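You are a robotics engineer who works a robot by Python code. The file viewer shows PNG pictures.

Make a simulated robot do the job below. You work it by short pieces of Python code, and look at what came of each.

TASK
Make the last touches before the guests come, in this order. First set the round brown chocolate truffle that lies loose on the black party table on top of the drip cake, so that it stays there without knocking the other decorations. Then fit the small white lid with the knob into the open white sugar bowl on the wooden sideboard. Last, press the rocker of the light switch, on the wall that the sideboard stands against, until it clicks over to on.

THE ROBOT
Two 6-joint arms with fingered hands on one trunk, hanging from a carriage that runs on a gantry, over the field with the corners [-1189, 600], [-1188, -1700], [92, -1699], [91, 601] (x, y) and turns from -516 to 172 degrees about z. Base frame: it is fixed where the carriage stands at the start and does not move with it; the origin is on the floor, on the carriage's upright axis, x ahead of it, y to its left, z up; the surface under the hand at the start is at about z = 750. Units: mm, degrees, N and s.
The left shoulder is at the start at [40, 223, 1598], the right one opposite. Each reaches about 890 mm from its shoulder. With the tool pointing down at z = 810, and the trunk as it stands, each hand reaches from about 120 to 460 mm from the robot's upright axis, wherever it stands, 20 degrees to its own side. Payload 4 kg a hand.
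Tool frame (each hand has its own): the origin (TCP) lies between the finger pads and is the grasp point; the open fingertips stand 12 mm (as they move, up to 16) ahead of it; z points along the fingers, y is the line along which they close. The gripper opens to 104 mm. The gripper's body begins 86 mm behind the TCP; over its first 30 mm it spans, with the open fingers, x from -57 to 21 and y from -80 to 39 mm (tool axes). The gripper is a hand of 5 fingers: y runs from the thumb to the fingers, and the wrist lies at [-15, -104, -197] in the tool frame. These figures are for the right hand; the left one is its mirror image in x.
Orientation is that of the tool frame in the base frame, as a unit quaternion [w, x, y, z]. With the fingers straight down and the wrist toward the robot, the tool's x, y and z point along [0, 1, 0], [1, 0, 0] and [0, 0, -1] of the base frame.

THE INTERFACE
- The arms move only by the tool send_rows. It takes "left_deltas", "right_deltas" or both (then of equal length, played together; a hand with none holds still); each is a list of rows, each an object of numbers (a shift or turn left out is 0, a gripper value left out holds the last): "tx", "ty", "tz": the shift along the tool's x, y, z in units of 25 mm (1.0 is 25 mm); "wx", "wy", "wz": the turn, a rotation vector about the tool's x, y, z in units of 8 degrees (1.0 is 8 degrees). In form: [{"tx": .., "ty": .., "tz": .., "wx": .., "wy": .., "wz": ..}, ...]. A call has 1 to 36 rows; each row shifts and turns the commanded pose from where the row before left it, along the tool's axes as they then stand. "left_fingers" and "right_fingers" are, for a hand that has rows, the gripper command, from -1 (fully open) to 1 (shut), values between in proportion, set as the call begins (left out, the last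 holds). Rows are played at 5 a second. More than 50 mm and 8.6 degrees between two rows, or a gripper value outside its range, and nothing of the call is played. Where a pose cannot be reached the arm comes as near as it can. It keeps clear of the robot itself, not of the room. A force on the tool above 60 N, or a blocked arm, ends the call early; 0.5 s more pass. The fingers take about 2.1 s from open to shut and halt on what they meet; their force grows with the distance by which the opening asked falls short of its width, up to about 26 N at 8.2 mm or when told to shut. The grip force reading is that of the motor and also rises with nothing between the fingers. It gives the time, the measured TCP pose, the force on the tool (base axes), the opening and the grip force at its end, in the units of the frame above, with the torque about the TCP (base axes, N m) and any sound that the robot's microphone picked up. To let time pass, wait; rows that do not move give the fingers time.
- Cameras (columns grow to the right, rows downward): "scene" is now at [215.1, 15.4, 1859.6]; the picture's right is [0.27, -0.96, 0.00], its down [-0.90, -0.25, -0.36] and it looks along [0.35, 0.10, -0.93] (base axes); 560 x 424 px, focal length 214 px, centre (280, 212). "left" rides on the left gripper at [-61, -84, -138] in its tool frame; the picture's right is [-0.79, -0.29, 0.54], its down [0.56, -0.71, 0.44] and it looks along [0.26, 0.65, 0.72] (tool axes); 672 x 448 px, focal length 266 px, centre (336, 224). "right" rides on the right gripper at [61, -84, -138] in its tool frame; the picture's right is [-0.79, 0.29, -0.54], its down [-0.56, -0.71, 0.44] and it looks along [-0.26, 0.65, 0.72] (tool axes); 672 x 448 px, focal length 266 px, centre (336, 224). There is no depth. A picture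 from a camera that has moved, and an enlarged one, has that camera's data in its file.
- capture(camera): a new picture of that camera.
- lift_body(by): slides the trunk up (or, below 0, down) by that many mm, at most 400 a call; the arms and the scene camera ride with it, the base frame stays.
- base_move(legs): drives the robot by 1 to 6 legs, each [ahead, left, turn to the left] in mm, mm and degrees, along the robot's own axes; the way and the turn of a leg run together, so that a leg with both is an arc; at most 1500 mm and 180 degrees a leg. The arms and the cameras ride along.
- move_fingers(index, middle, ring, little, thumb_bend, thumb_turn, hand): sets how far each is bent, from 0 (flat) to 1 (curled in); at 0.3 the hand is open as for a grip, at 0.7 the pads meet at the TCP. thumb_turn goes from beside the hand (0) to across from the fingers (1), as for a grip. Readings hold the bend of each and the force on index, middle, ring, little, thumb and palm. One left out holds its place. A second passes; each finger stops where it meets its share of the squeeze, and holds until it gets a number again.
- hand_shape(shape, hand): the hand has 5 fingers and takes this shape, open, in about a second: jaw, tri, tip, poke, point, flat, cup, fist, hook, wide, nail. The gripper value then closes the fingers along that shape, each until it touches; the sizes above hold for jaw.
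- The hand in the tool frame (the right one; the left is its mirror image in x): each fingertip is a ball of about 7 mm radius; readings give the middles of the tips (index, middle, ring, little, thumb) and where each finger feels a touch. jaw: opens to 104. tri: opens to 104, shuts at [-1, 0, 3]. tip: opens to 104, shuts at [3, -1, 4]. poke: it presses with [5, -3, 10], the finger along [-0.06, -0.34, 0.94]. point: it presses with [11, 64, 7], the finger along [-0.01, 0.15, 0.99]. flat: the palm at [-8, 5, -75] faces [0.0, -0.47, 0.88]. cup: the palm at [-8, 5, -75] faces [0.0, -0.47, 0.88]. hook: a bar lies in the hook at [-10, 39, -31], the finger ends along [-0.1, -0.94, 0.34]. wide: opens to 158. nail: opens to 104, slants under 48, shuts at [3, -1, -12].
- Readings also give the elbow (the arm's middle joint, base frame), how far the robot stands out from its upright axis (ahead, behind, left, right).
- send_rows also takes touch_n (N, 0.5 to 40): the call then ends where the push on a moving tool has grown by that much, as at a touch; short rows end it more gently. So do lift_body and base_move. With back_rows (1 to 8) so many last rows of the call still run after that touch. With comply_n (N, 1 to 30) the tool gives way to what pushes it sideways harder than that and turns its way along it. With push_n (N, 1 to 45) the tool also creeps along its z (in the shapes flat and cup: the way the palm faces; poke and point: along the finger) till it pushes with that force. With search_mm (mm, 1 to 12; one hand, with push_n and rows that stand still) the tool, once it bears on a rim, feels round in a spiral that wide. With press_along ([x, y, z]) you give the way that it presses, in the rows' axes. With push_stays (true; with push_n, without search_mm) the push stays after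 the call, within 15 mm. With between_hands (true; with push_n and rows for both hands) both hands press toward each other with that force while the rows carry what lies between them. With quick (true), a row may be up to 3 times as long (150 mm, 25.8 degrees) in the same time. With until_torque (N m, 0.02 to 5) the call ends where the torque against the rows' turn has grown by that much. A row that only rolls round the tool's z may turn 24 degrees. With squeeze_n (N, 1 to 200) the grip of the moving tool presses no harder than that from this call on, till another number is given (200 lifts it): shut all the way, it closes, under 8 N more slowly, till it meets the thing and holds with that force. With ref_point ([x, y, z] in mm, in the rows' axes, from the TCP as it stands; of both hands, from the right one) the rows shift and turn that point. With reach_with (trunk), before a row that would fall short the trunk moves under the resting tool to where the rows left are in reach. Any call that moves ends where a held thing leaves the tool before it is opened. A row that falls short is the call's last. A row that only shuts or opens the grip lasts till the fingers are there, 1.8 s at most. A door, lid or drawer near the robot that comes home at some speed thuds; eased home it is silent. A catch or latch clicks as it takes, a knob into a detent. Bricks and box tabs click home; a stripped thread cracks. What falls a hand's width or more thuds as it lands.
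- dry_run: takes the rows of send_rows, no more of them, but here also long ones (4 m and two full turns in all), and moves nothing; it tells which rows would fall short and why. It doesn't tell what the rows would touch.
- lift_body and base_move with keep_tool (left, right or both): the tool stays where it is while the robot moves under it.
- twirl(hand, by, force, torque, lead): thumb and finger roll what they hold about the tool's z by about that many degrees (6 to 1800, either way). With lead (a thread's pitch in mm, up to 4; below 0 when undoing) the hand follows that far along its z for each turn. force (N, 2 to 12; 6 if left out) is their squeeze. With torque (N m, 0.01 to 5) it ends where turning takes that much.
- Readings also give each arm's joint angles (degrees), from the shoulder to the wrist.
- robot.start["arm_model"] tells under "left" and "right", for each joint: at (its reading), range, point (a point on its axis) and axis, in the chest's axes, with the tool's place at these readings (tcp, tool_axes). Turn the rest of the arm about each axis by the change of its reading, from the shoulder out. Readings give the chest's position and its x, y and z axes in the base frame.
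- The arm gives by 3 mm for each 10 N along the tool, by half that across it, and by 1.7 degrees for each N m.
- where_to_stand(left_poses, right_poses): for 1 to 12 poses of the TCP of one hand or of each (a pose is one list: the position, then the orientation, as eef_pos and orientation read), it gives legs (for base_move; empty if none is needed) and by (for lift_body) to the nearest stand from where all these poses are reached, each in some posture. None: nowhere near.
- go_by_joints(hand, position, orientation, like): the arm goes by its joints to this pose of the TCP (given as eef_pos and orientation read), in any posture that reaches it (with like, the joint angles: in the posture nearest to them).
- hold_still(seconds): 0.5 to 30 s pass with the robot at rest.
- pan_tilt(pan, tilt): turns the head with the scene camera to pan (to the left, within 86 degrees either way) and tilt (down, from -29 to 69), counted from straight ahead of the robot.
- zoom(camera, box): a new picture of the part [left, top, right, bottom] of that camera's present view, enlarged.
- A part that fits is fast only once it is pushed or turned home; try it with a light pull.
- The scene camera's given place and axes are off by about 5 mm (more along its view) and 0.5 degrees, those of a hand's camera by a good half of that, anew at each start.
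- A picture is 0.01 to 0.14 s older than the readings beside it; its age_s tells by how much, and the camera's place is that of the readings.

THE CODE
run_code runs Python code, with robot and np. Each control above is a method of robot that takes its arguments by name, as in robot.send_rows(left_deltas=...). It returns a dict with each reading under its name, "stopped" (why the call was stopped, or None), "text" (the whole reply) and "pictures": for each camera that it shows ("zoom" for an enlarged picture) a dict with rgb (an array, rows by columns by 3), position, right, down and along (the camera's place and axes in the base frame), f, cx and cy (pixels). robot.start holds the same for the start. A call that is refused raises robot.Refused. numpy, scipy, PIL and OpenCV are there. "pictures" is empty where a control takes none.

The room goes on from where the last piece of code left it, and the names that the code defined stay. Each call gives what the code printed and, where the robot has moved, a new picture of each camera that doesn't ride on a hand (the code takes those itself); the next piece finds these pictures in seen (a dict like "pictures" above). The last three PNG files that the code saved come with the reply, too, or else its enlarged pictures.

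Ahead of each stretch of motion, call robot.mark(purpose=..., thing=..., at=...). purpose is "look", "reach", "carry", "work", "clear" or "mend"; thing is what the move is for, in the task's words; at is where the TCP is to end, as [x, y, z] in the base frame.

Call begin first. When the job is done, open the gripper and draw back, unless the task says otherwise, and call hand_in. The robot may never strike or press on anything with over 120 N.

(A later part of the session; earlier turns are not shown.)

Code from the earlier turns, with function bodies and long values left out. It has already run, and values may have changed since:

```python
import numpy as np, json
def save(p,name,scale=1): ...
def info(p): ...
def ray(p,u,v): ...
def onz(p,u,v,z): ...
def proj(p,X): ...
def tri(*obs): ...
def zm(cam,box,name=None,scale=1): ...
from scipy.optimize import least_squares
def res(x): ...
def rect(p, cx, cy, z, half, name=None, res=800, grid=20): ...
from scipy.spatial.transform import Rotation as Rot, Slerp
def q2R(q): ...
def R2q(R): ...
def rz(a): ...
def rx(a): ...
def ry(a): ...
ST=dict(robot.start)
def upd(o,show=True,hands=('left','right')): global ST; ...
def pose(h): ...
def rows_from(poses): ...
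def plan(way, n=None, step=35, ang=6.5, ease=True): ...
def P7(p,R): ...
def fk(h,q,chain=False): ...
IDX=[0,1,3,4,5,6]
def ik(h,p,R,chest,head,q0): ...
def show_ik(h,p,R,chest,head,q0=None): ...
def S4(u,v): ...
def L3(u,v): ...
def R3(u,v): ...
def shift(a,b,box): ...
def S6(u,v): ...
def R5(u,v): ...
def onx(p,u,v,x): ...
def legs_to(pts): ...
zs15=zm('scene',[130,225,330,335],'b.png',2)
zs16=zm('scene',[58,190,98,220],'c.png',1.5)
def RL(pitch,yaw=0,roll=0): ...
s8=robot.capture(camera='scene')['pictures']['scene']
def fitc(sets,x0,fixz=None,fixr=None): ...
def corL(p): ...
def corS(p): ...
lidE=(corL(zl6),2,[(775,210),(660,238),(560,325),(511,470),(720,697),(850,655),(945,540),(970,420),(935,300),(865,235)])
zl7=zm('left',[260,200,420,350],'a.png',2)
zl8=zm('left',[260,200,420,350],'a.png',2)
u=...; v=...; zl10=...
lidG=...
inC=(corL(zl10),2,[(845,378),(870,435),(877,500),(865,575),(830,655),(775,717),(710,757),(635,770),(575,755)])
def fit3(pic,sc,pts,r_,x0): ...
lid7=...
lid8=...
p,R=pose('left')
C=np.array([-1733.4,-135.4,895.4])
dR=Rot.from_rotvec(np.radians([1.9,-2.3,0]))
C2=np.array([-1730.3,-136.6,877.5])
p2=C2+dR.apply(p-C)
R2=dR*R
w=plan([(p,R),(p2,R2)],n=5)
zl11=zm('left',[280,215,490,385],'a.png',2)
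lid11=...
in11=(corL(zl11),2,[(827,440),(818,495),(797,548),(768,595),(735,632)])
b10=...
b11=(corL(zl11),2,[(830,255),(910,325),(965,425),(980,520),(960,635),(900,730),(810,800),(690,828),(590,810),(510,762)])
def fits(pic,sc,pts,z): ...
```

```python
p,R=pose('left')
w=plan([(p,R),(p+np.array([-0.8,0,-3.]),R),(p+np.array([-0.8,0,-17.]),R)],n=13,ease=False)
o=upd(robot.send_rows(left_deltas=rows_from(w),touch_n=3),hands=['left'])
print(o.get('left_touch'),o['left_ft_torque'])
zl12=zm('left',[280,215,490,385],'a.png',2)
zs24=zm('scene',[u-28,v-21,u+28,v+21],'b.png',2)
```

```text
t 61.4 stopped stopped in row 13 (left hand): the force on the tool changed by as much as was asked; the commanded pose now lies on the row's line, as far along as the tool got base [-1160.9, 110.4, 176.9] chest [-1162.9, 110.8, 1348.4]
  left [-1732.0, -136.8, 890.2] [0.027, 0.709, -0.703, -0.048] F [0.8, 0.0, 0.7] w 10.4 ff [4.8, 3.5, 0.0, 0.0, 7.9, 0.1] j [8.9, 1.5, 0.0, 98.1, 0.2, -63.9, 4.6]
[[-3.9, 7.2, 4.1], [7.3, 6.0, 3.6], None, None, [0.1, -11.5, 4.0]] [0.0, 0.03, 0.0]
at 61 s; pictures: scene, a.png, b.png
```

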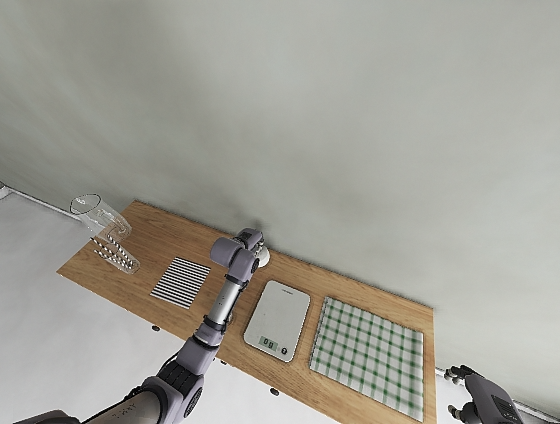

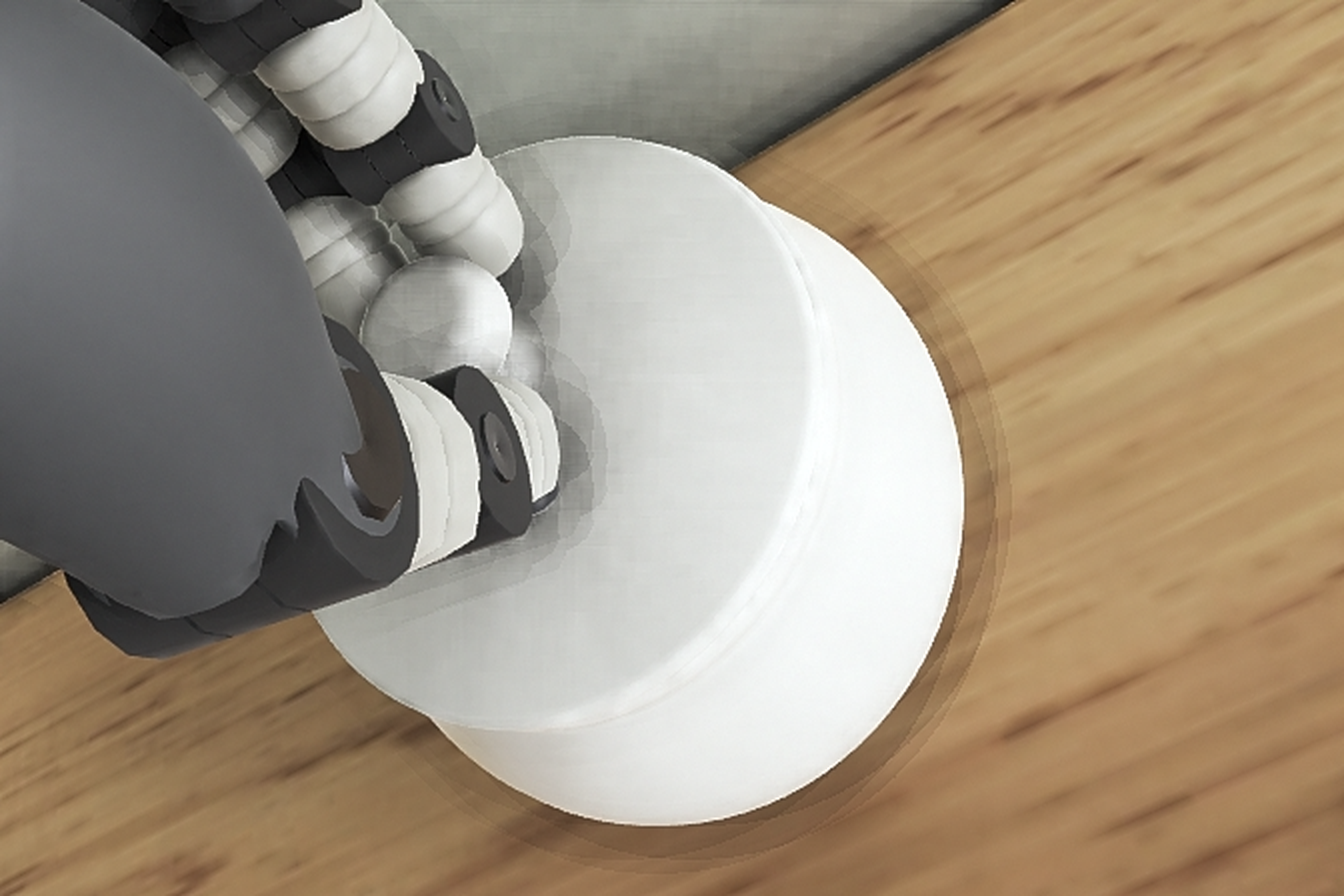

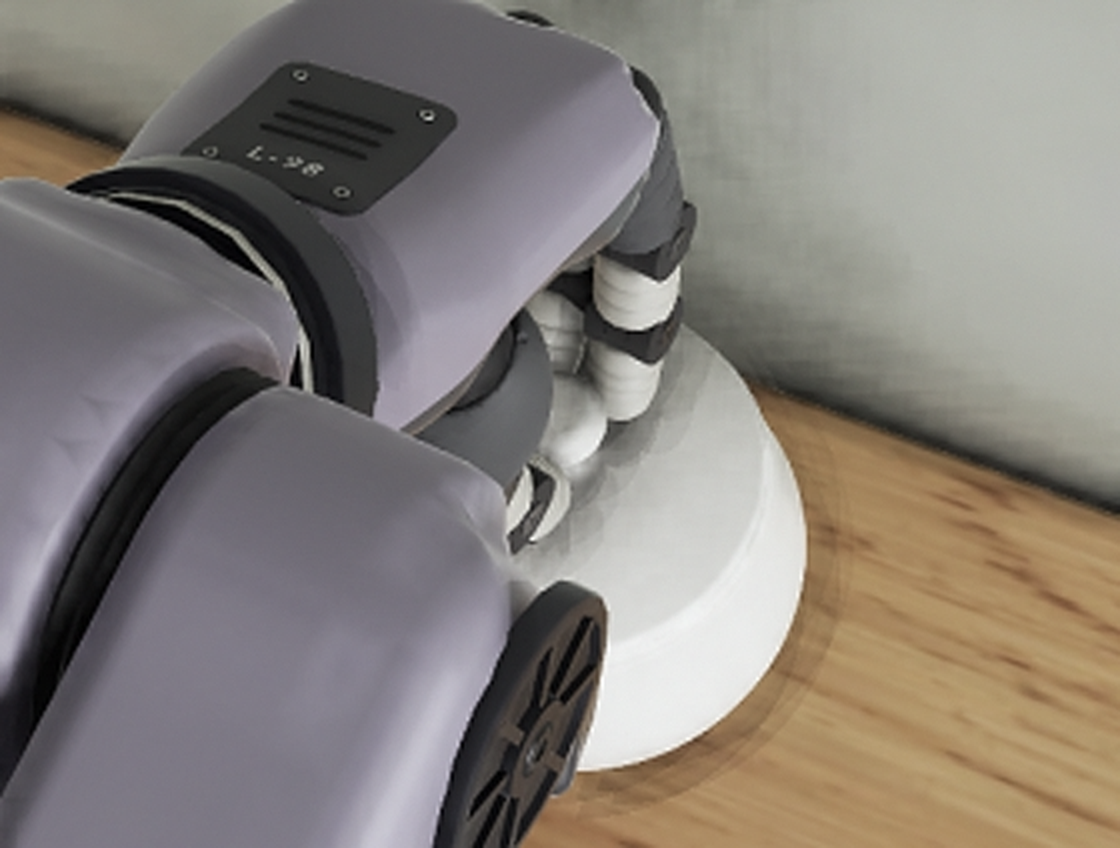

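```python
print('jug rim',tri((s8,200/2,433/2),(zs15,224/2,252/2)),'straw',tri((s8,247/2,496/2),(zs15,379/2,308/2)))
print('switch',onx(zs16,360/1.5,322/1.5,-1788).round())
p,R=pose('left')
parkL=np.array([-1640,-190,1040.]);RP=RL(45,0)
robot.mark(purpose='clear',thing='small white lid with the knob',at=parkL.tolist())
w=plan([(p,R),(p+np.array([3,0,38.]),R),(np.array([-1700,-150,985.]),RL(20)),(parkL,RP)],step=26)
d=robot.dry_run(left_deltas=rows_from(w));print(len(w),d['text'][:250])
q=ST['left_joint angles']
for pp,RR in w[::3]: q=show_ik('left',pp,RR,ST['chest position'],176.9,q)
```

```text
jug rim (array([-1609.3,  -783.4,  1011.3]), [0.7, 0.7]) straw (array([-1535.1,  -581.5,  1008.3]), [2.0, 2.0])
switch [-1788. -1496.  1195.]
12 every row is in reach
left fingertips at the last pose, as now bent (base frame): [[-1651.0, -185.0, 1045.0], [-1651.0, -201.0, 1045.0], [-1591.0, -218.0, 1084.0], [-1586.0, -234.0, 1085.0], [-1630.0, -191.0, 1026.0]]
left [-1732.  -137.   890.] chest [-1162.9, 110.8, 1348.4] 176.9 q [  9.   1.   0.  98.  -0. -64.   4.] err 0.0 elbow [-1300.  -111.  1014.] wrist [-1607.  -157.  1075.]
left [-1727.  -137.   938.] chest [-1162.9, 110.8, 1348.4] 176.9 q [  9.   1.   0. 106.  -1. -70.   4.] err 0.0 elbow [-1299.  -110.  1013.] wrist [-1595.  -156.  1118.]
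left [-1695.  -152.   991.] chest [-1162.9, 110.8, 1348.4] 176.9 q [ -1.   3.   0. 121.  -1. -60.   5.] err 0.0 elbow [-1238.  -128.  1004.] wrist [-1524.  -167.  1134.]
left [-1658.  -177.  1029.] chest [-1162.9, 110.8, 1348.4] 176.9 q [-16.  11.   0. 128.  -5. -38.  16.] err 0.0 elbow [-1156.  -180.  1015.] wrist [-1454.  -192.  1119.]
at 61 s; pictures: scene
```

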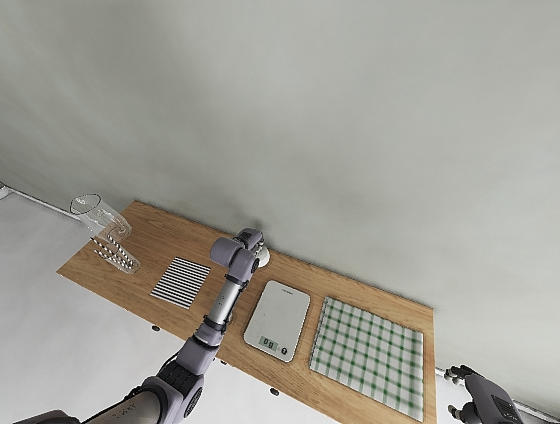

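```python
def sim(h,w,chest,head,q0,every=2):
    q=q0;Q=[]
    for pp,RR in w:
        q,e,pts=ik(h,pp,RR,chest,head,q);Q.append(q)
    Q=np.array(Q);print(Q[::every].round(0)[:,IDX].tolist(),Q[-1].round(0),'maxstep',np.abs(np.diff(Q,axis=0)).max().round(1),'elbow',pts[3].round(),'wrist',pts[5].round());return Q[-1]
for yy,yw in ((-170,0),(-200,0),(-220,0),(-200,-3)):
    w=plan([(p,R),(p+np.array([3,0,38.]),R),(np.array([-1712,-150,990.]),RL(25,yw)),(np.array([-1690,yy,1100.]),RL(90,yw))],step=26,ang=7)
    print(yy,yw,len(w));qe=sim('left',w,ST['chest position'],176.9,ST['left_joint angles'],3)
```

```text
-170 0 19
[[9.0, 1.0, 98.0, -0.0, -64.0, 4.0], [10.0, 1.0, 104.0, -0.0, -70.0, 4.0], [-0.0, 3.0, 118.0, -2.0, -56.0, 5.0], [-9.0, 5.0, 121.0, -5.0, -33.0, 10.0], [-13.0, 9.0, 115.0, -36.0, -9.0, 44.0], [-15.0, 9.0, 119.0, 38.0, 14.0, -31.0], [-12.0, 6.0, 107.0, 13.0, 32.0, -9.0]] [-12.   6.   0. 107.  13.  32.  -9.] maxstep 123.9 elbow [-1178.  -146.  1007.] wrist [-1493.  -185.   996.]
-200 0 19
[[9.0, 1.0, 98.0, -0.0, -64.0, 4.0], [10.0, 1.0, 104.0, -0.0, -70.0, 4.0], [-0.0, 3.0, 118.0, -2.0, -56.0, 5.0], [-9.0, 6.0, 121.0, -5.0, -33.0, 11.0], [-15.0, 28.0, 107.0, -99.0, -14.0, 125.0], [-15.0, 33.0, 102.0, -132.0, -32.0, 162.0], [-12.0, 32.0, 95.0, -142.0, -45.0, 172.0]] [ -12.   32.    0.   95. -142.  -45.  172.] maxstep 90.0 elbow [-1195.  -291.  1055.] wrist [-1493.  -215.   996.]
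-220 0 19
[[9.0, 1.0, 98.0, -0.0, -64.0, 4.0], [10.0, 1.0, 104.0, -0.0, -70.0, 4.0], [-0.0, 3.0, 118.0, -2.0, -56.0, 5.0], [-9.0, 7.0, 121.0, -5.0, -32.0, 12.0], [-15.0, 30.0, 107.0, -99.0, -14.0, 127.0], [-15.0, 36.0, 100.0, -131.0, -34.0, 163.0], [-12.0, 34.0, 94.0, -140.0, -46.0, 172.0]] [ -12.   34.    0.   94. -140.  -46.  172.] maxstep 83.5 elbow [-1195.  -305.  1064.] wrist [-1492.  -233.   997.]
-200 -3 19
[[9.0, 1.0, 98.0, -0.0, -64.0, 4.0], [10.0, 1.0, 104.0, -0.0, -70.0, 4.0], [-0.0, 5.0, 118.0, 3.0, -56.0, 3.0], [-9.0, 9.0, 121.0, 0.0, -32.0, 9.0], [-14.0, 14.0, 115.0, -28.0, -8.0, 41.0], [-16.0, 17.0, 118.0, 43.0, 17.0, -29.0], [-12.0, 14.0, 106.0, 19.0, 34.0, -7.0]] [-12.  14.   0. 106.  19.  34.  -7.] maxstep 110.6 elbow [-1178.  -193.  1015.] wrist [-1494.  -225.   996.]
at 61 s; pictures: none, as the robot has not moved
```

```python
robot.mark(purpose='clear',thing='small white lid with the knob',at=[-1655,-190,1135])
o=upd(robot.send_rows(left_deltas=[{}],left_fingers=0.33),hands=['left'])
zl13=zm('left',[280,215,490,385],'a.png',2)
p,R=pose('left');pr,Rr=pose('right')
ch=np.array(ST['chest position'])
parkR=ch+rz(176.9).apply([470,-340,0]);parkR[2]=1125
wl=plan([(p,R),(p+np.array([3,0,38.]),R),(np.array([-1705,-155,1010.]),RL(22)),(np.array([-1660,-190,1135.]),RL(50))],step=28)
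wr=plan([(pr,Rr),(parkR,RL(40,-3))],n=len(wl)-1)
sim('left',wl,ch,176.9,ST['left_joint angles'],3);sim('right',wr,ch,176.9,ST['right_joint angles'],3)
d=robot.dry_run(left_deltas=rows_from(wl),right_deltas=rows_from(wr));print(len(wl),d['text'])
show_ik('left',[-1742,-190,1131],RL(50),ch,176.9,[10,10,0,110,0,-50,0])
```

```text
t 62.9 stopped None base [-1160.9, 110.4, 176.9] chest [-1162.9, 110.8, 1348.4]
  left [-1731.2, -138.7, 891.0] [0.027, 0.709, -0.703, -0.048] F [-0.6, 0.1, -0.8] w 34.6 ff [0.0, 0.1, 0.0, 0.0, 0.0, 0.0] j [8.8, 1.7, 0.0, 98.2, 0.3, -63.9, 4.7]
[[9.0, 1.0, 98.0, -0.0, -64.0, 4.0], [9.0, 1.0, 106.0, -0.0, -70.0, 4.0], [2.0, 4.0, 120.0, -0.0, -65.0, 5.0], [-6.0, 10.0, 131.0, -1.0, -53.0, 11.0], [-14.0, 20.0, 136.0, -10.0, -38.0, 28.0]] [-15.  22.   0. 136. -13. -36.  33.] maxstep 7.0 elbow [-1166.  -243.  1033.] wrist [-1442.  -205.  1182.]
[[-17.0, 31.0, 136.0, 18.0, -78.0, 22.0], [-19.0, 35.0, 138.0, 16.0, -71.0, 26.0], [-20.0, 39.0, 140.0, 10.0, -61.0, 33.0], [-20.0, 41.0, 140.0, 3.0, -52.0, 39.0], [-19.0, 40.0, 138.0, -4.0, -45.0, 43.0]] [-19.  40.   0. 138.  -5. -44.  43.] maxstep 3.2 elbow [-1124.   553.  1089.] wrist [-1407.   480.  1209.]
14 every row is in reach
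left fingertips at the last pose, as now bent (base frame): [[-1680.0, -181.0, 1152.0], [-1680.0, -199.0, 1151.0], [-1614.0, -216.0, 1166.0], [-1607.0, -232.0, 1167.0], [-1646.0, -190.0, 1113.0]]
right fingertips at the last pose, as now bent (base frame): [[-1638.0, 469.0, 1140.0], [-1638.0, 487.0, 1140.0], [-1571.0, 500.0, 1163.0], [-1564.0, 516.0, 1165.0], [-1592.0, 475.0, 1103.0]]
left [-1742  -190  1131] chest [-1162.9   110.8  1348.4] 176.9 q [  0.  15.   0. 124.  -3. -38.  18.] err 0.0 elbow [-1252.  -199.  1017.] wrist [-1524.  -205.  1178.]
at 63 s; pictures: scene, a.png
```

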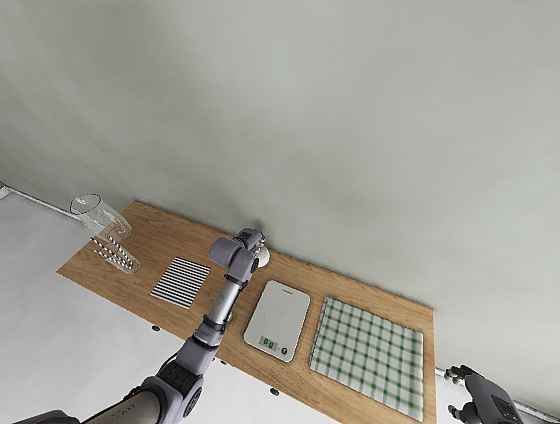

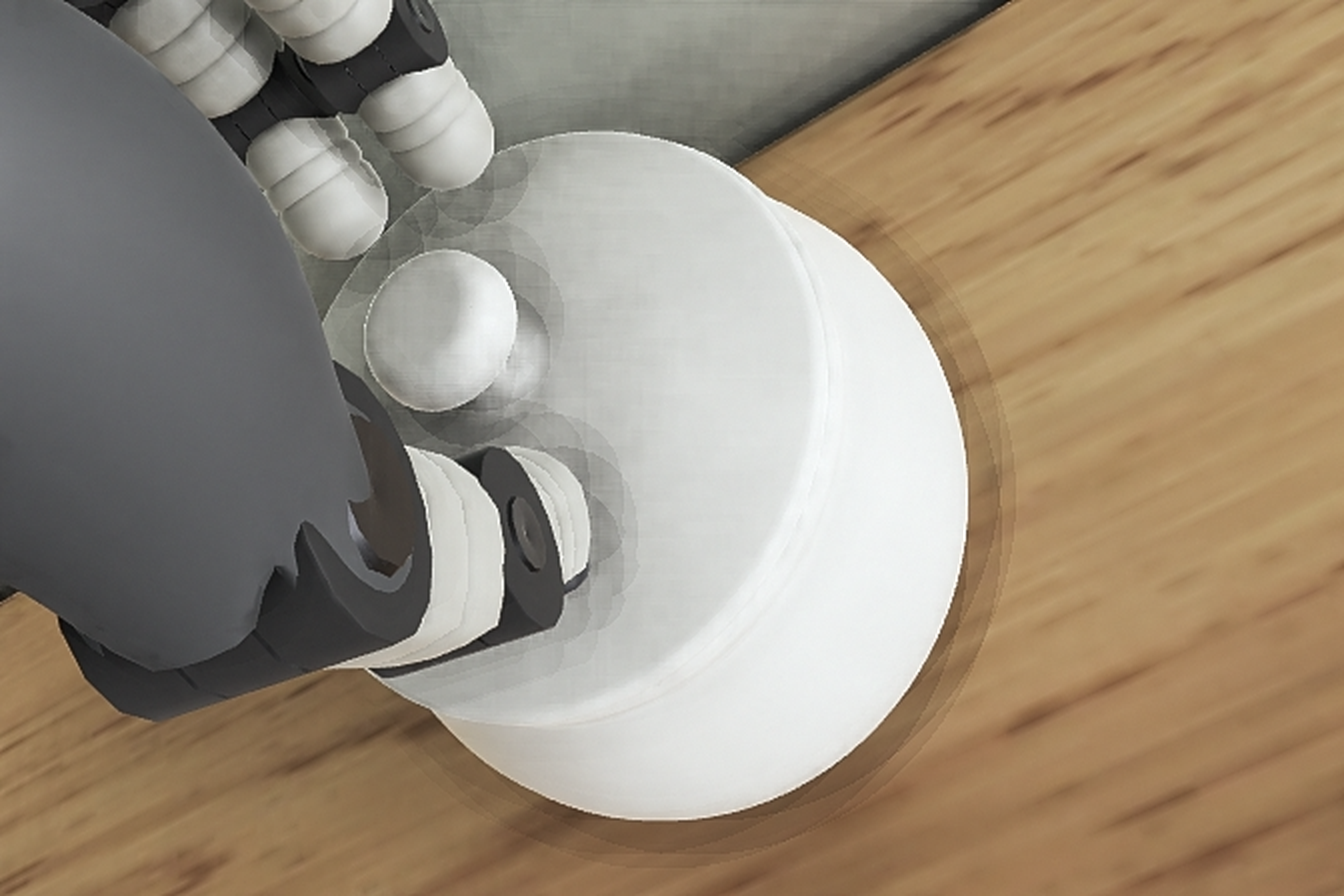

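```python
lid13=(corL(zl13),2,[(500,150),(603,131),(700,154),(770,205),(815,300),(820,400),(800,500),(752,590),(680,668),(600,712),(530,726),(435,708),(375,674),(325,318),(352,265)])
print(fit3(*lid13,39.7,np.array([-1730,-137,865.])),fits(corL(zl13),2,[(830,237),(900,308),(950,400),(968,500),(950,620),(890,720),(790,795),(665,820),(560,800),(475,750)],838))
o=upd(robot.send_rows(left_deltas=rows_from(wl),right_deltas=rows_from(wr)))
s11=robot.capture(camera='scene')['pictures']['scene']
u,v=proj(s11,[-1730,-136,860]);zs25=zm('scene',[u-24,v-18,u+24,v+18],'b.png',1.5)
l8=robot.capture(camera='left')['pictures']['left'];save(l8,'a.png',1.5)
```

```text
(array([-1731.5,  -139.3,   864.9]), array([0.1, 1.6]), np.float64(0.6)) (array([-1728. ,  -136.6,    42.9]), np.float64(0.13))
t 66.1 stopped None base [-1161.0, 110.4, 176.9] chest [-1163.0, 110.8, 1348.4]
  left [-1660.4, -189.2, 1133.9] [-0.297, -0.639, 0.643, 0.3] F [0.4, 0.1, 0.3] w 34.4 ff [0.0, 0.1, 0.1, 0.1, 0.1, 0.0] j [-16.3, 24.1, 0.0, 135.6, -13.9, -35.6, 35.4]
  right [-1611.9, 476.1, 1123.4] [-0.237, -0.647, 0.681, 0.247] F [-0.5, 0.3, -0.9] w 43.1 ff [0.0, 0.1, 0.0, 0.0, 0.0, 0.1] j [-18.8, 39.8, 0.0, 138.1, -4.9, -43.4, 43.2]
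at 66 s; pictures: scene, b.png, a.png
```

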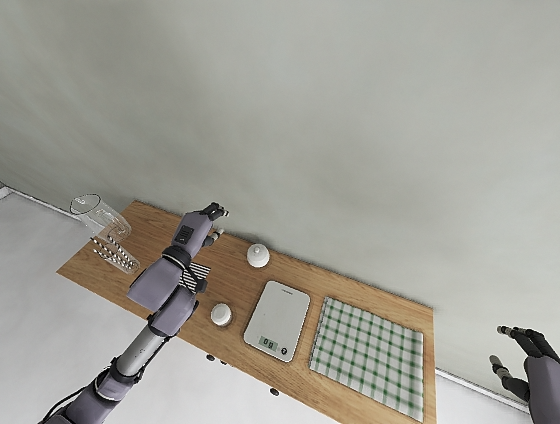

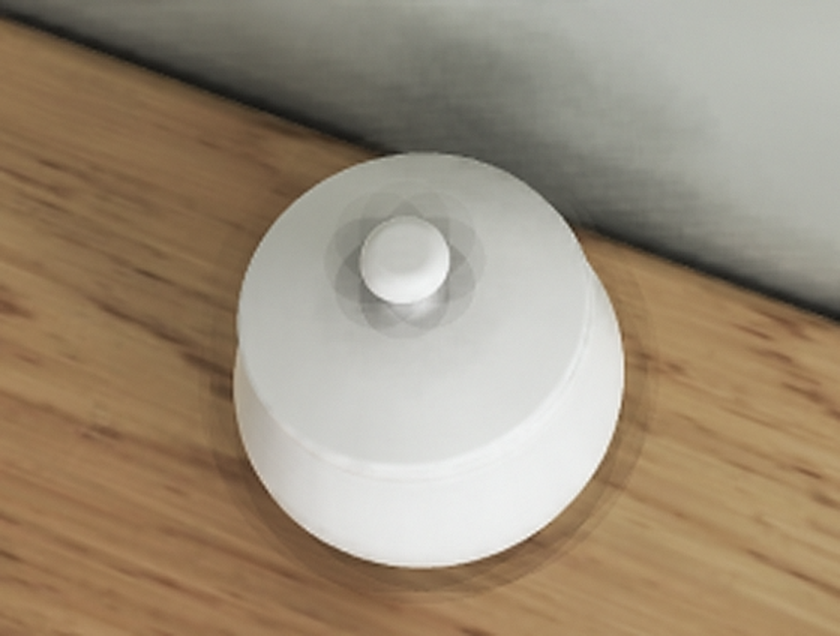

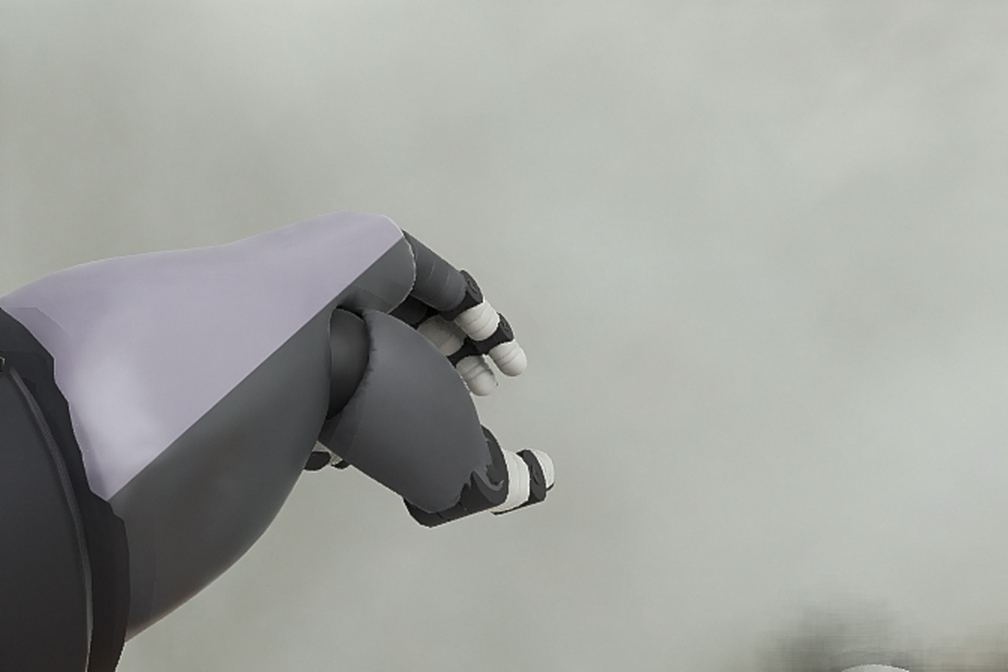

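```python
L=legs_to([(-1158,-1205,ST['robot x, y, heading'][2])]);print(L)
robot.mark(purpose='reach',thing='rocker of the light switch',at=[-1657,-1505,1134])
o=upd(robot.base_move(legs=L))
s12=robot.capture(camera='scene')['pictures']['scene']
u,v=proj(s12,[-1790,-1496,1195]);print(u,v);zs26=zm('scene',[u-36,v-27,u+36,v+27],'b.png',2)
l9=robot.capture(camera='left')['pictures']['left'];save(l9,'a.png',1.5)
u,v=proj(l9,[-1790,-1496,1195]);print(u,v);zl14=zm('left',[u-75,v-55,u+75,v+55],'c.png',2)
```

```text
[[-74.1, 1313.3, 0.0]]
t 72.8 stopped None base [-1143.2, -1214.1, 178.6] chest [-1144.2, -1212.3, 1347.4]
  left [-1630.4, -1529.7, 1135.6] [0.3, 0.65, -0.633, -0.296] F [-0.1, 0.5, 0.1] w 34.4 ff [0.0, 0.0, 0.1, 0.0, 0.1, 0.0] j [-16.3, 24.1, 0.0, 135.6, -13.9, -35.5, 35.4]
  right [-1604.2, -862.3, 1124.0] [-0.242, -0.659, 0.67, 0.244] F [-0.1, 0.0, -0.1] w 43.1 ff [0.0, 0.1, 0.0, 0.0, 0.0, 0.0] j [-18.9, 39.9, 0.0, 138.0, -5.0, -43.2, 43.5]
256.756007247619 174.423592018319
364.7133857576412 175.37552197449355
at 73 s; pictures: scene, b.png, a.png, c.png
```

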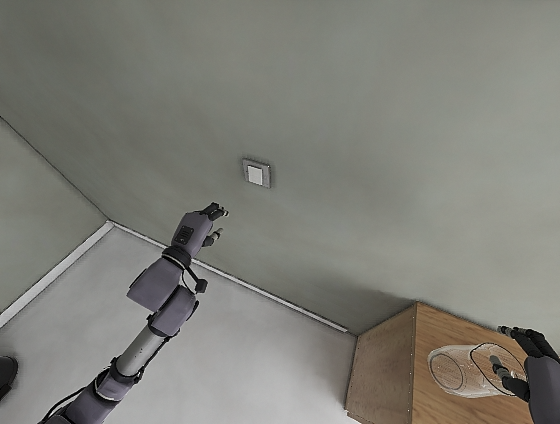

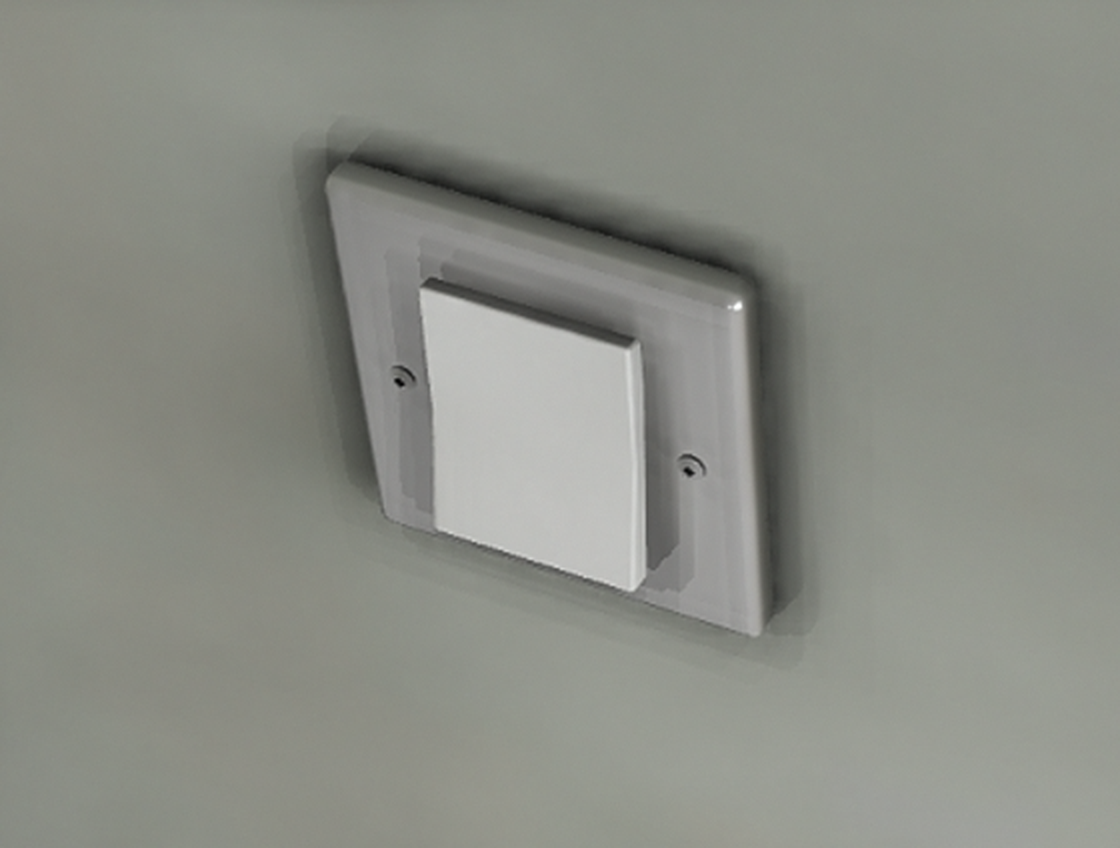

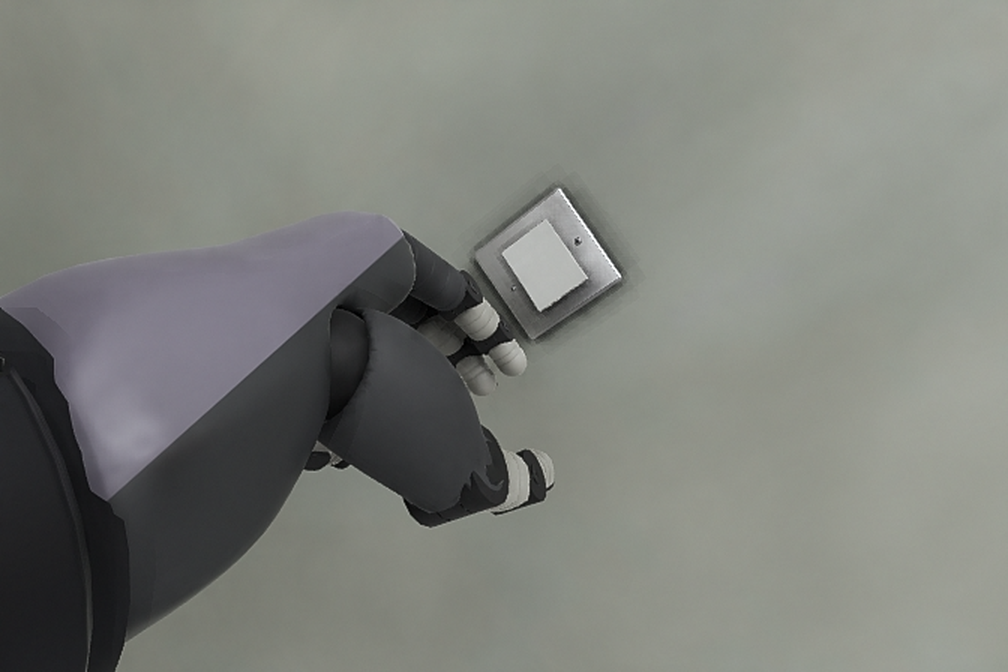

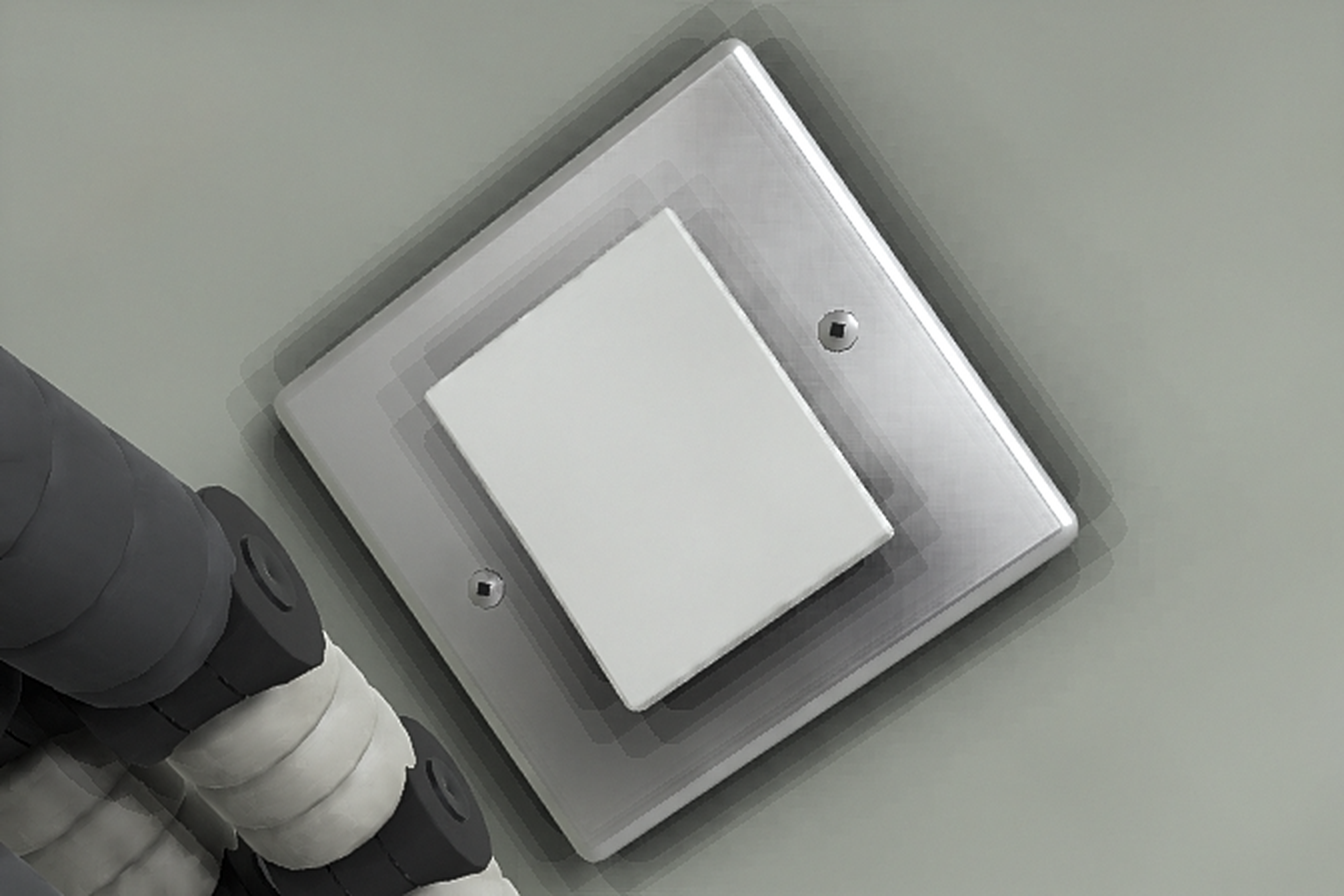

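```python
def T(a,b): return tri((corS(zs26),a[0]/2,a[1]/2),(corL(zl14),b[0]/2,b[1]/2))
for nm,a,b in (('screwL',(400,382),(484,589)),('screwR',(689,471),(837,330)),('TL',(421,289),(426,395)),('TR',(630,349),(667,209)),('BL',(436,529),(637,711)),('BR',(633,591),(892,533))):
    print(nm,T(a,b))
```

```text
screwL (array([-1791.3, -1532.5,  1192.9]), [0.2, 0.2])
screwR (array([-1791.4, -1469.6,  1192.6]), [0.1, 0.1])
TL (array([-1789.1, -1522.7,  1220.9]), [0.0, 0.0])
TR (array([-1789.7, -1479.1,  1220.8]), [0.0, 0.0])
BL (array([-1782.4, -1522.8,  1164.7]), [0.3, 0.3])
BR (array([-1782.8, -1479.2,  1164.5]), [0.0, 0.0])
at 73 s; pictures: none, as the robot has not moved
```

```python
RS=RL(52,0)
robot.mark(purpose='reach',thing='rocker of the light switch',at=[-1727,-1512,1124])
o=upd(robot.hand_shape(shape='point',hand='left'),False)
tip=np.array(o['left_fingertips'][0]);print(o['left_fingertips'])
tipT=np.array([-1784.5+7+12,-1501,1174.])
preS=tipT-RS.apply(tip);print(preS,[(preS+RS.apply(t)).round() for t in o['left_fingertips']])
robot.mark(purpose='reach',thing='rocker of the light switch',at=preS.tolist())
w=plan([pose('left'),(preS,RS)],step=20)
d=robot.dry_run(left_deltas=rows_from(w));print(len(w),d['text'][:200])
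if 'every row is in reach' in d['text']:
    o=upd(robot.send_rows(left_deltas=rows_from(w)),hands=['left'])
    p,R=pose('left');print(p+R.apply(o['left_fingertips'][0]))
    u,v=proj(s12,[-1790,-1496,1195]);zs27=zm('scene',[u-44,v-27,u+28,v+27],'b.png',2)
    l10=robot.capture(camera='left')['pictures']['left'];save(l10,'a.png',1.5)
```

```text
[[-12.2, 64.0, -0.9], [9.6, -8.4, -55.2], [25.5, -10.3, -57.3], [42.5, -10.7, -60.3], [-19.9, 33.9, -27.9]]
[-1726.80687526 -1513.2         1123.01321644] [array([-1766., -1501.,  1174.]), array([-1678., -1523.,  1150.]), array([-1675., -1539.,  1150.]), array([-1673., -1556.,  1152.]), array([-1726., -1493.,  1167.])]
8 every row is in reach
left fingertips at the last pose, as now bent (base frame): [[-1765.0, -1501.0, 1174.0], [-1678.0, -1523.0, 1151.0], [-1675.0, -1539.0, 1149.0], [-1671.0, -1555.0, 1152.0], [-172
t 76.2 stopped None base [-1143.2, -1214.3, 178.6] chest [-1143.9, -1212.9, 1348.7]
  left [-1727.6, -1515.7, 1123.0] [-0.308, -0.636, 0.636, 0.31] F [-1.1, 0.0, 0.7] w 96.0 ff [0.0, 0.0, 0.0, 0.0, 0.1, 0.0] j [1.5, 11.3, 0.0, 120.9, -1.5, -33.8, 12.7]
[-1766.2885407  -1504.97867786  1172.73912012]
at 76 s; pictures: scene, b.png, a.png
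```

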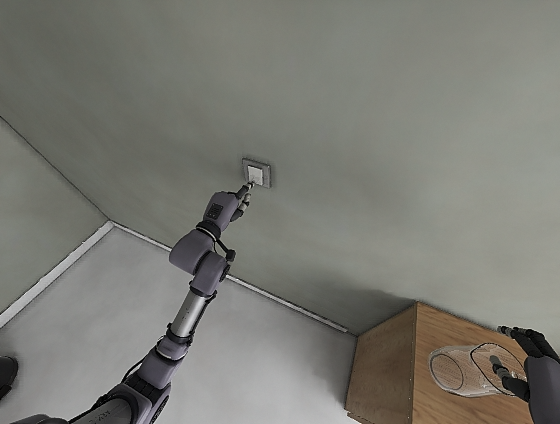

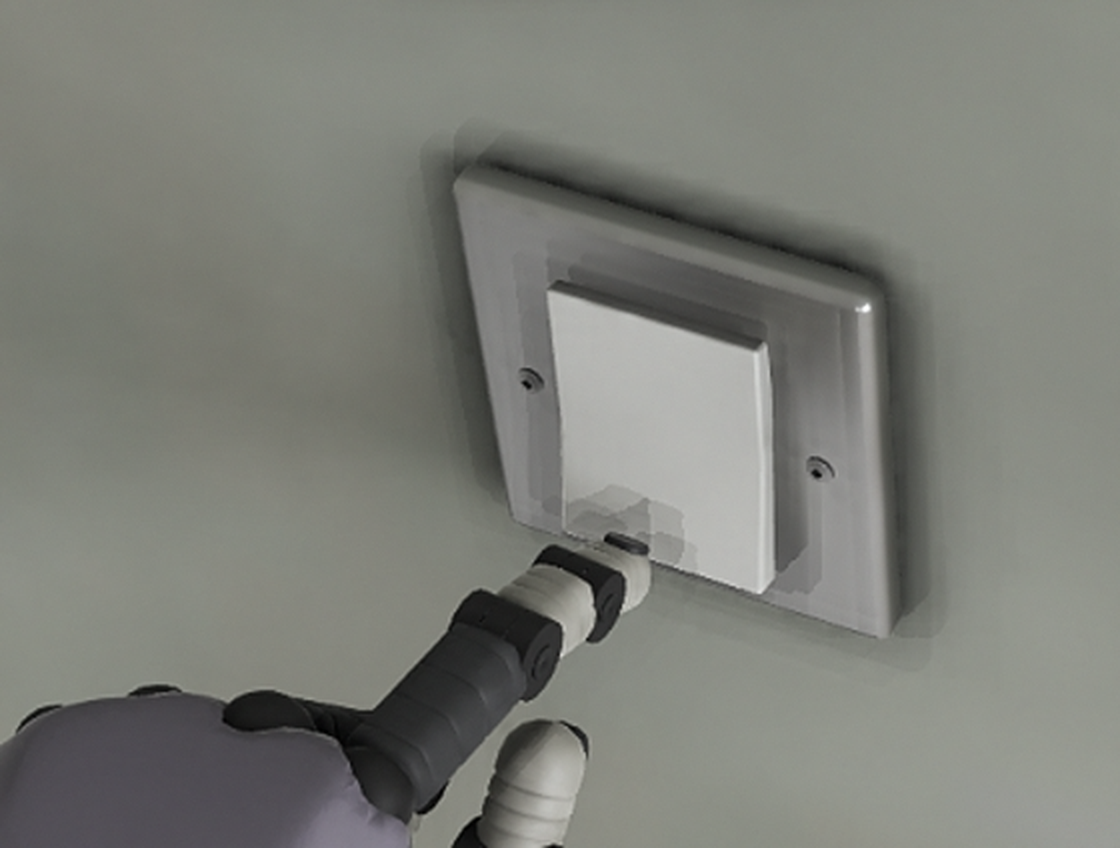

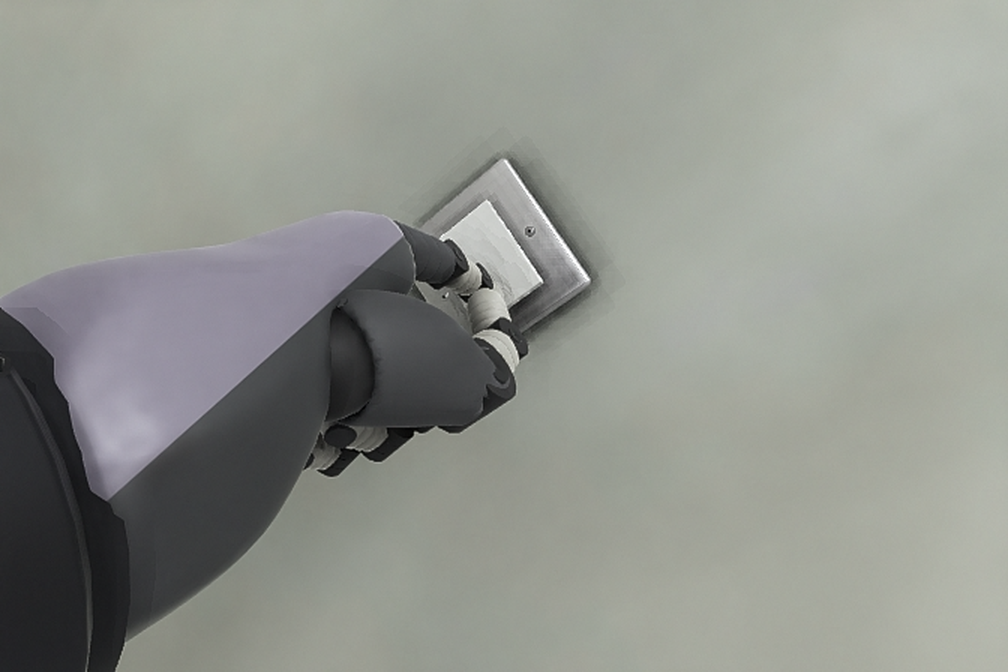

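```python
p,R=pose('left')
end=p+np.array([-22,3,2.5])
robot.mark(purpose='work',thing='rocker of the light switch',at=end.tolist())
w=plan([(p,R),(p+np.array([-9,3,2.]),R)],n=2,ease=False)+plan([(p+np.array([-9,3,2.]),R),(end,R)],n=7,ease=False)[1:]
w+= [(end,R)]
rows=rows_from(w)+rows_from(plan([(end,R),(end+np.array([30,0,0.]),R)],n=3,ease=False))
o=upd(robot.send_rows(left_deltas=rows,touch_n=10,back_rows=3),hands=['left'])
print([l for l in o['text'].split('\n') if not l.startswith(('left_','right_'))])
zs28=zm('scene',[u-44,v-27,u+28,v+27],'b.png',2)
l11=robot.capture(camera='left')['pictures']['left'];uu_,vv_=proj(l11,[-1790,-1501,1193]);zl15=zm('left',[uu_-90,vv_-65,uu_+90,vv_+65],'a.png',2)
```

```text
t 79.3 stopped None base [-1143.2, -1214.4, 178.6] chest [-1143.9, -1212.8, 1348.7]
  left [-1710.4, -1510.5, 1125.0] [-0.308, -0.635, 0.636, 0.311] F [0.2, -0.1, 0.1] w 96.0 ff [0.0, 0.0, 0.1, 0.0, 0.0, 0.0] j [-1.3, 11.3, 0.0, 124.3, -2.3, -34.5, 13.5]
heard click
['clock: 79.3', "left joints allow a turn about the tool's z of: [140.0, -50.0]", 'a touch in row 7; it went on from row 11', 'trunk travel left (down, up): [-521.0, 279.0]', 'robot x, y, heading: [-1143.2, -1214.4, 178.6]', 'stands out: [605.0, 94.0, 373.0, 523.0]', 'chest position: [-1143.9, -1212.8, 1348.7]', 'chest axes: [[-0.9997, 0.0256, 0.0], [-0.0256, -0.9997, 0.0], [0.0, 0.0, 1.0]]', 'head pan, tilt: [25.0, 51.9]', 'heard: click']
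at 79 s; pictures: scene, b.png, a.png
```

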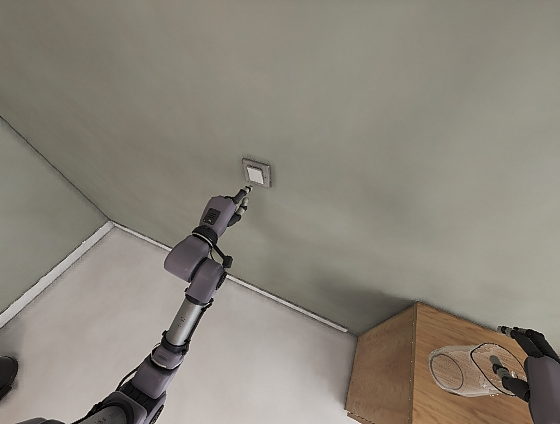

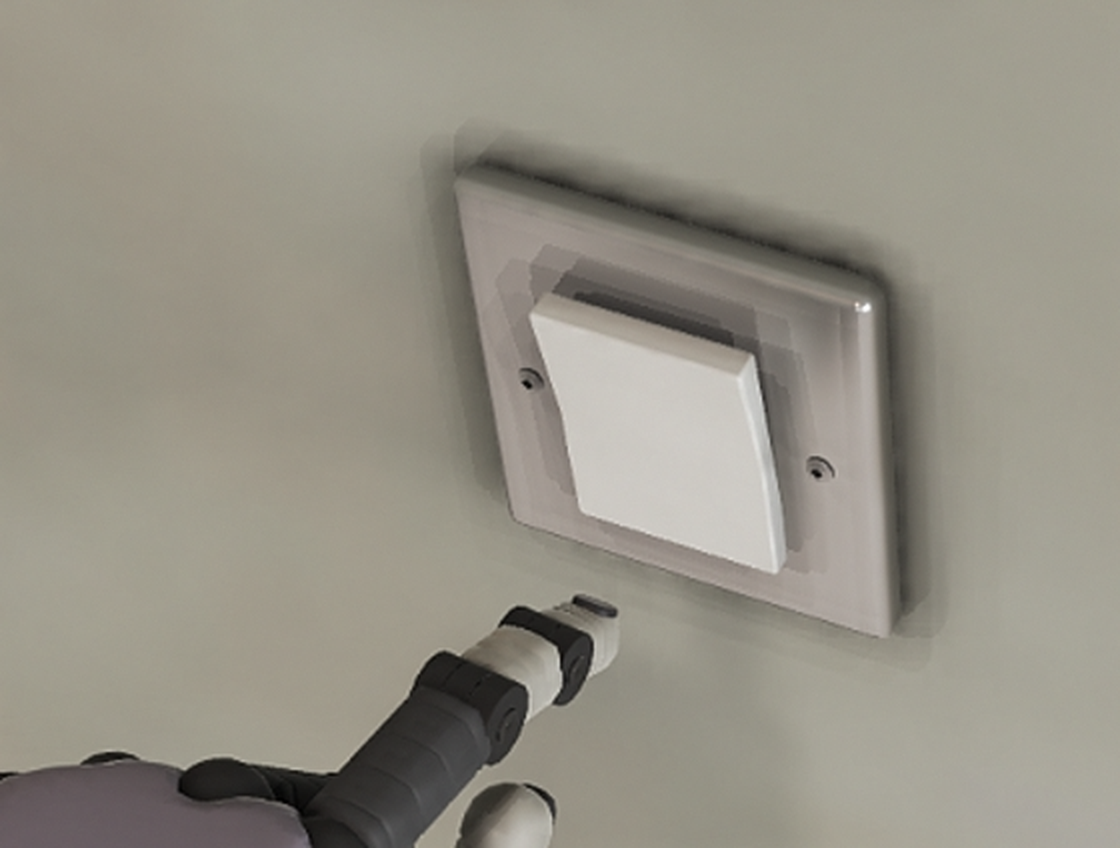

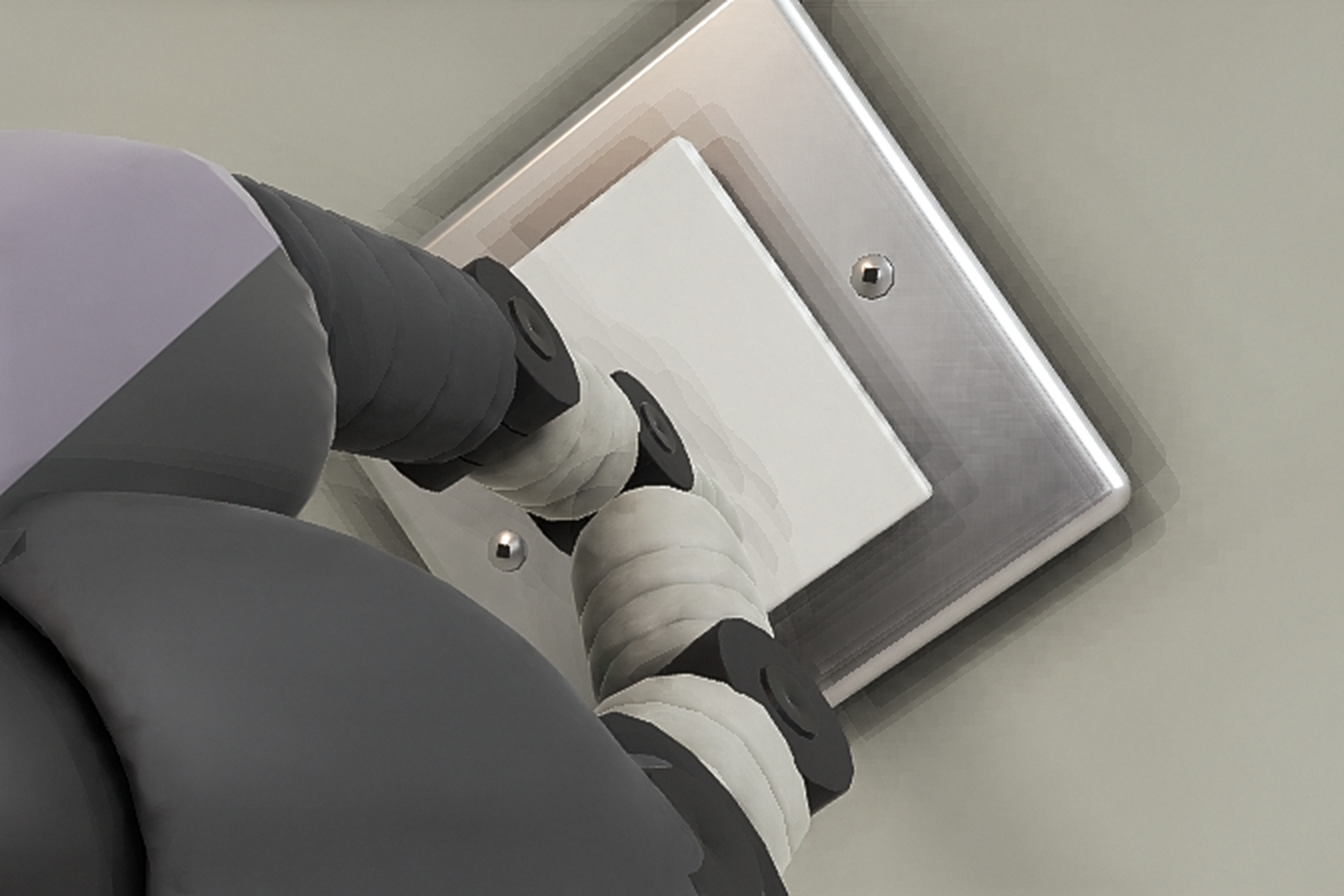

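```python
p,R=pose('left')
endp=np.array([-1610,-1535,1100.])
robot.mark(purpose='clear',thing='rocker of the light switch',at=endp.tolist())
w=plan([(p,R),(endp,RL(45))],step=22)
rl=rows_from(w)
d=robot.dry_run(left_deltas=rl);print(d['text'][:120])
if 'every row is in reach' in d['text']:
    o=upd(robot.send_rows(left_deltas=rl,right_deltas=[{} for _ in rl],left_fingers=-1,right_fingers=-1))
    zs29=zm('scene',[u-44,v-27,u+28,v+27],'b.png',1.5)
    zs30=zm('scene',[400,290,560,424],'a.png',1.5)
    r9=robot.capture(camera='right')['pictures']['right'];save(r9,'c.png',1.5)
```

```text
every row is in reach
left fingertips at the last pose, as now bent (base frame): [[-1653.0, -1523.0, 1144.0], [-1564.0,
t 81.2 stopped None base [-1143.2, -1214.4, 178.6] chest [-1144.0, -1212.8, 1348.7]
  left [-1609.8, -1534.8, 1101.4] [-0.272, -0.653, 0.653, 0.272] F [-0.2, 0.1, -0.6] w 96.0 ff [0.0, 0.0, 0.0, 0.0, 0.0, 0.1] j [-23.1, 30.1, 0.0, 134.7, -16.5, -33.0, 43.3]
  right [-1604.2, -862.3, 1124.3] [-0.241, -0.658, 0.67, 0.244] F [-0.3, 0.5, -0.4] w 96.6 ff [0.0, 0.1, 0.0, 0.0, 0.0, 0.1] j [-18.9, 40.0, 0.0, 137.9, -5.0, -43.2, 43.5]
at 82 s; pictures: scene, b.png, a.png, c.png
```

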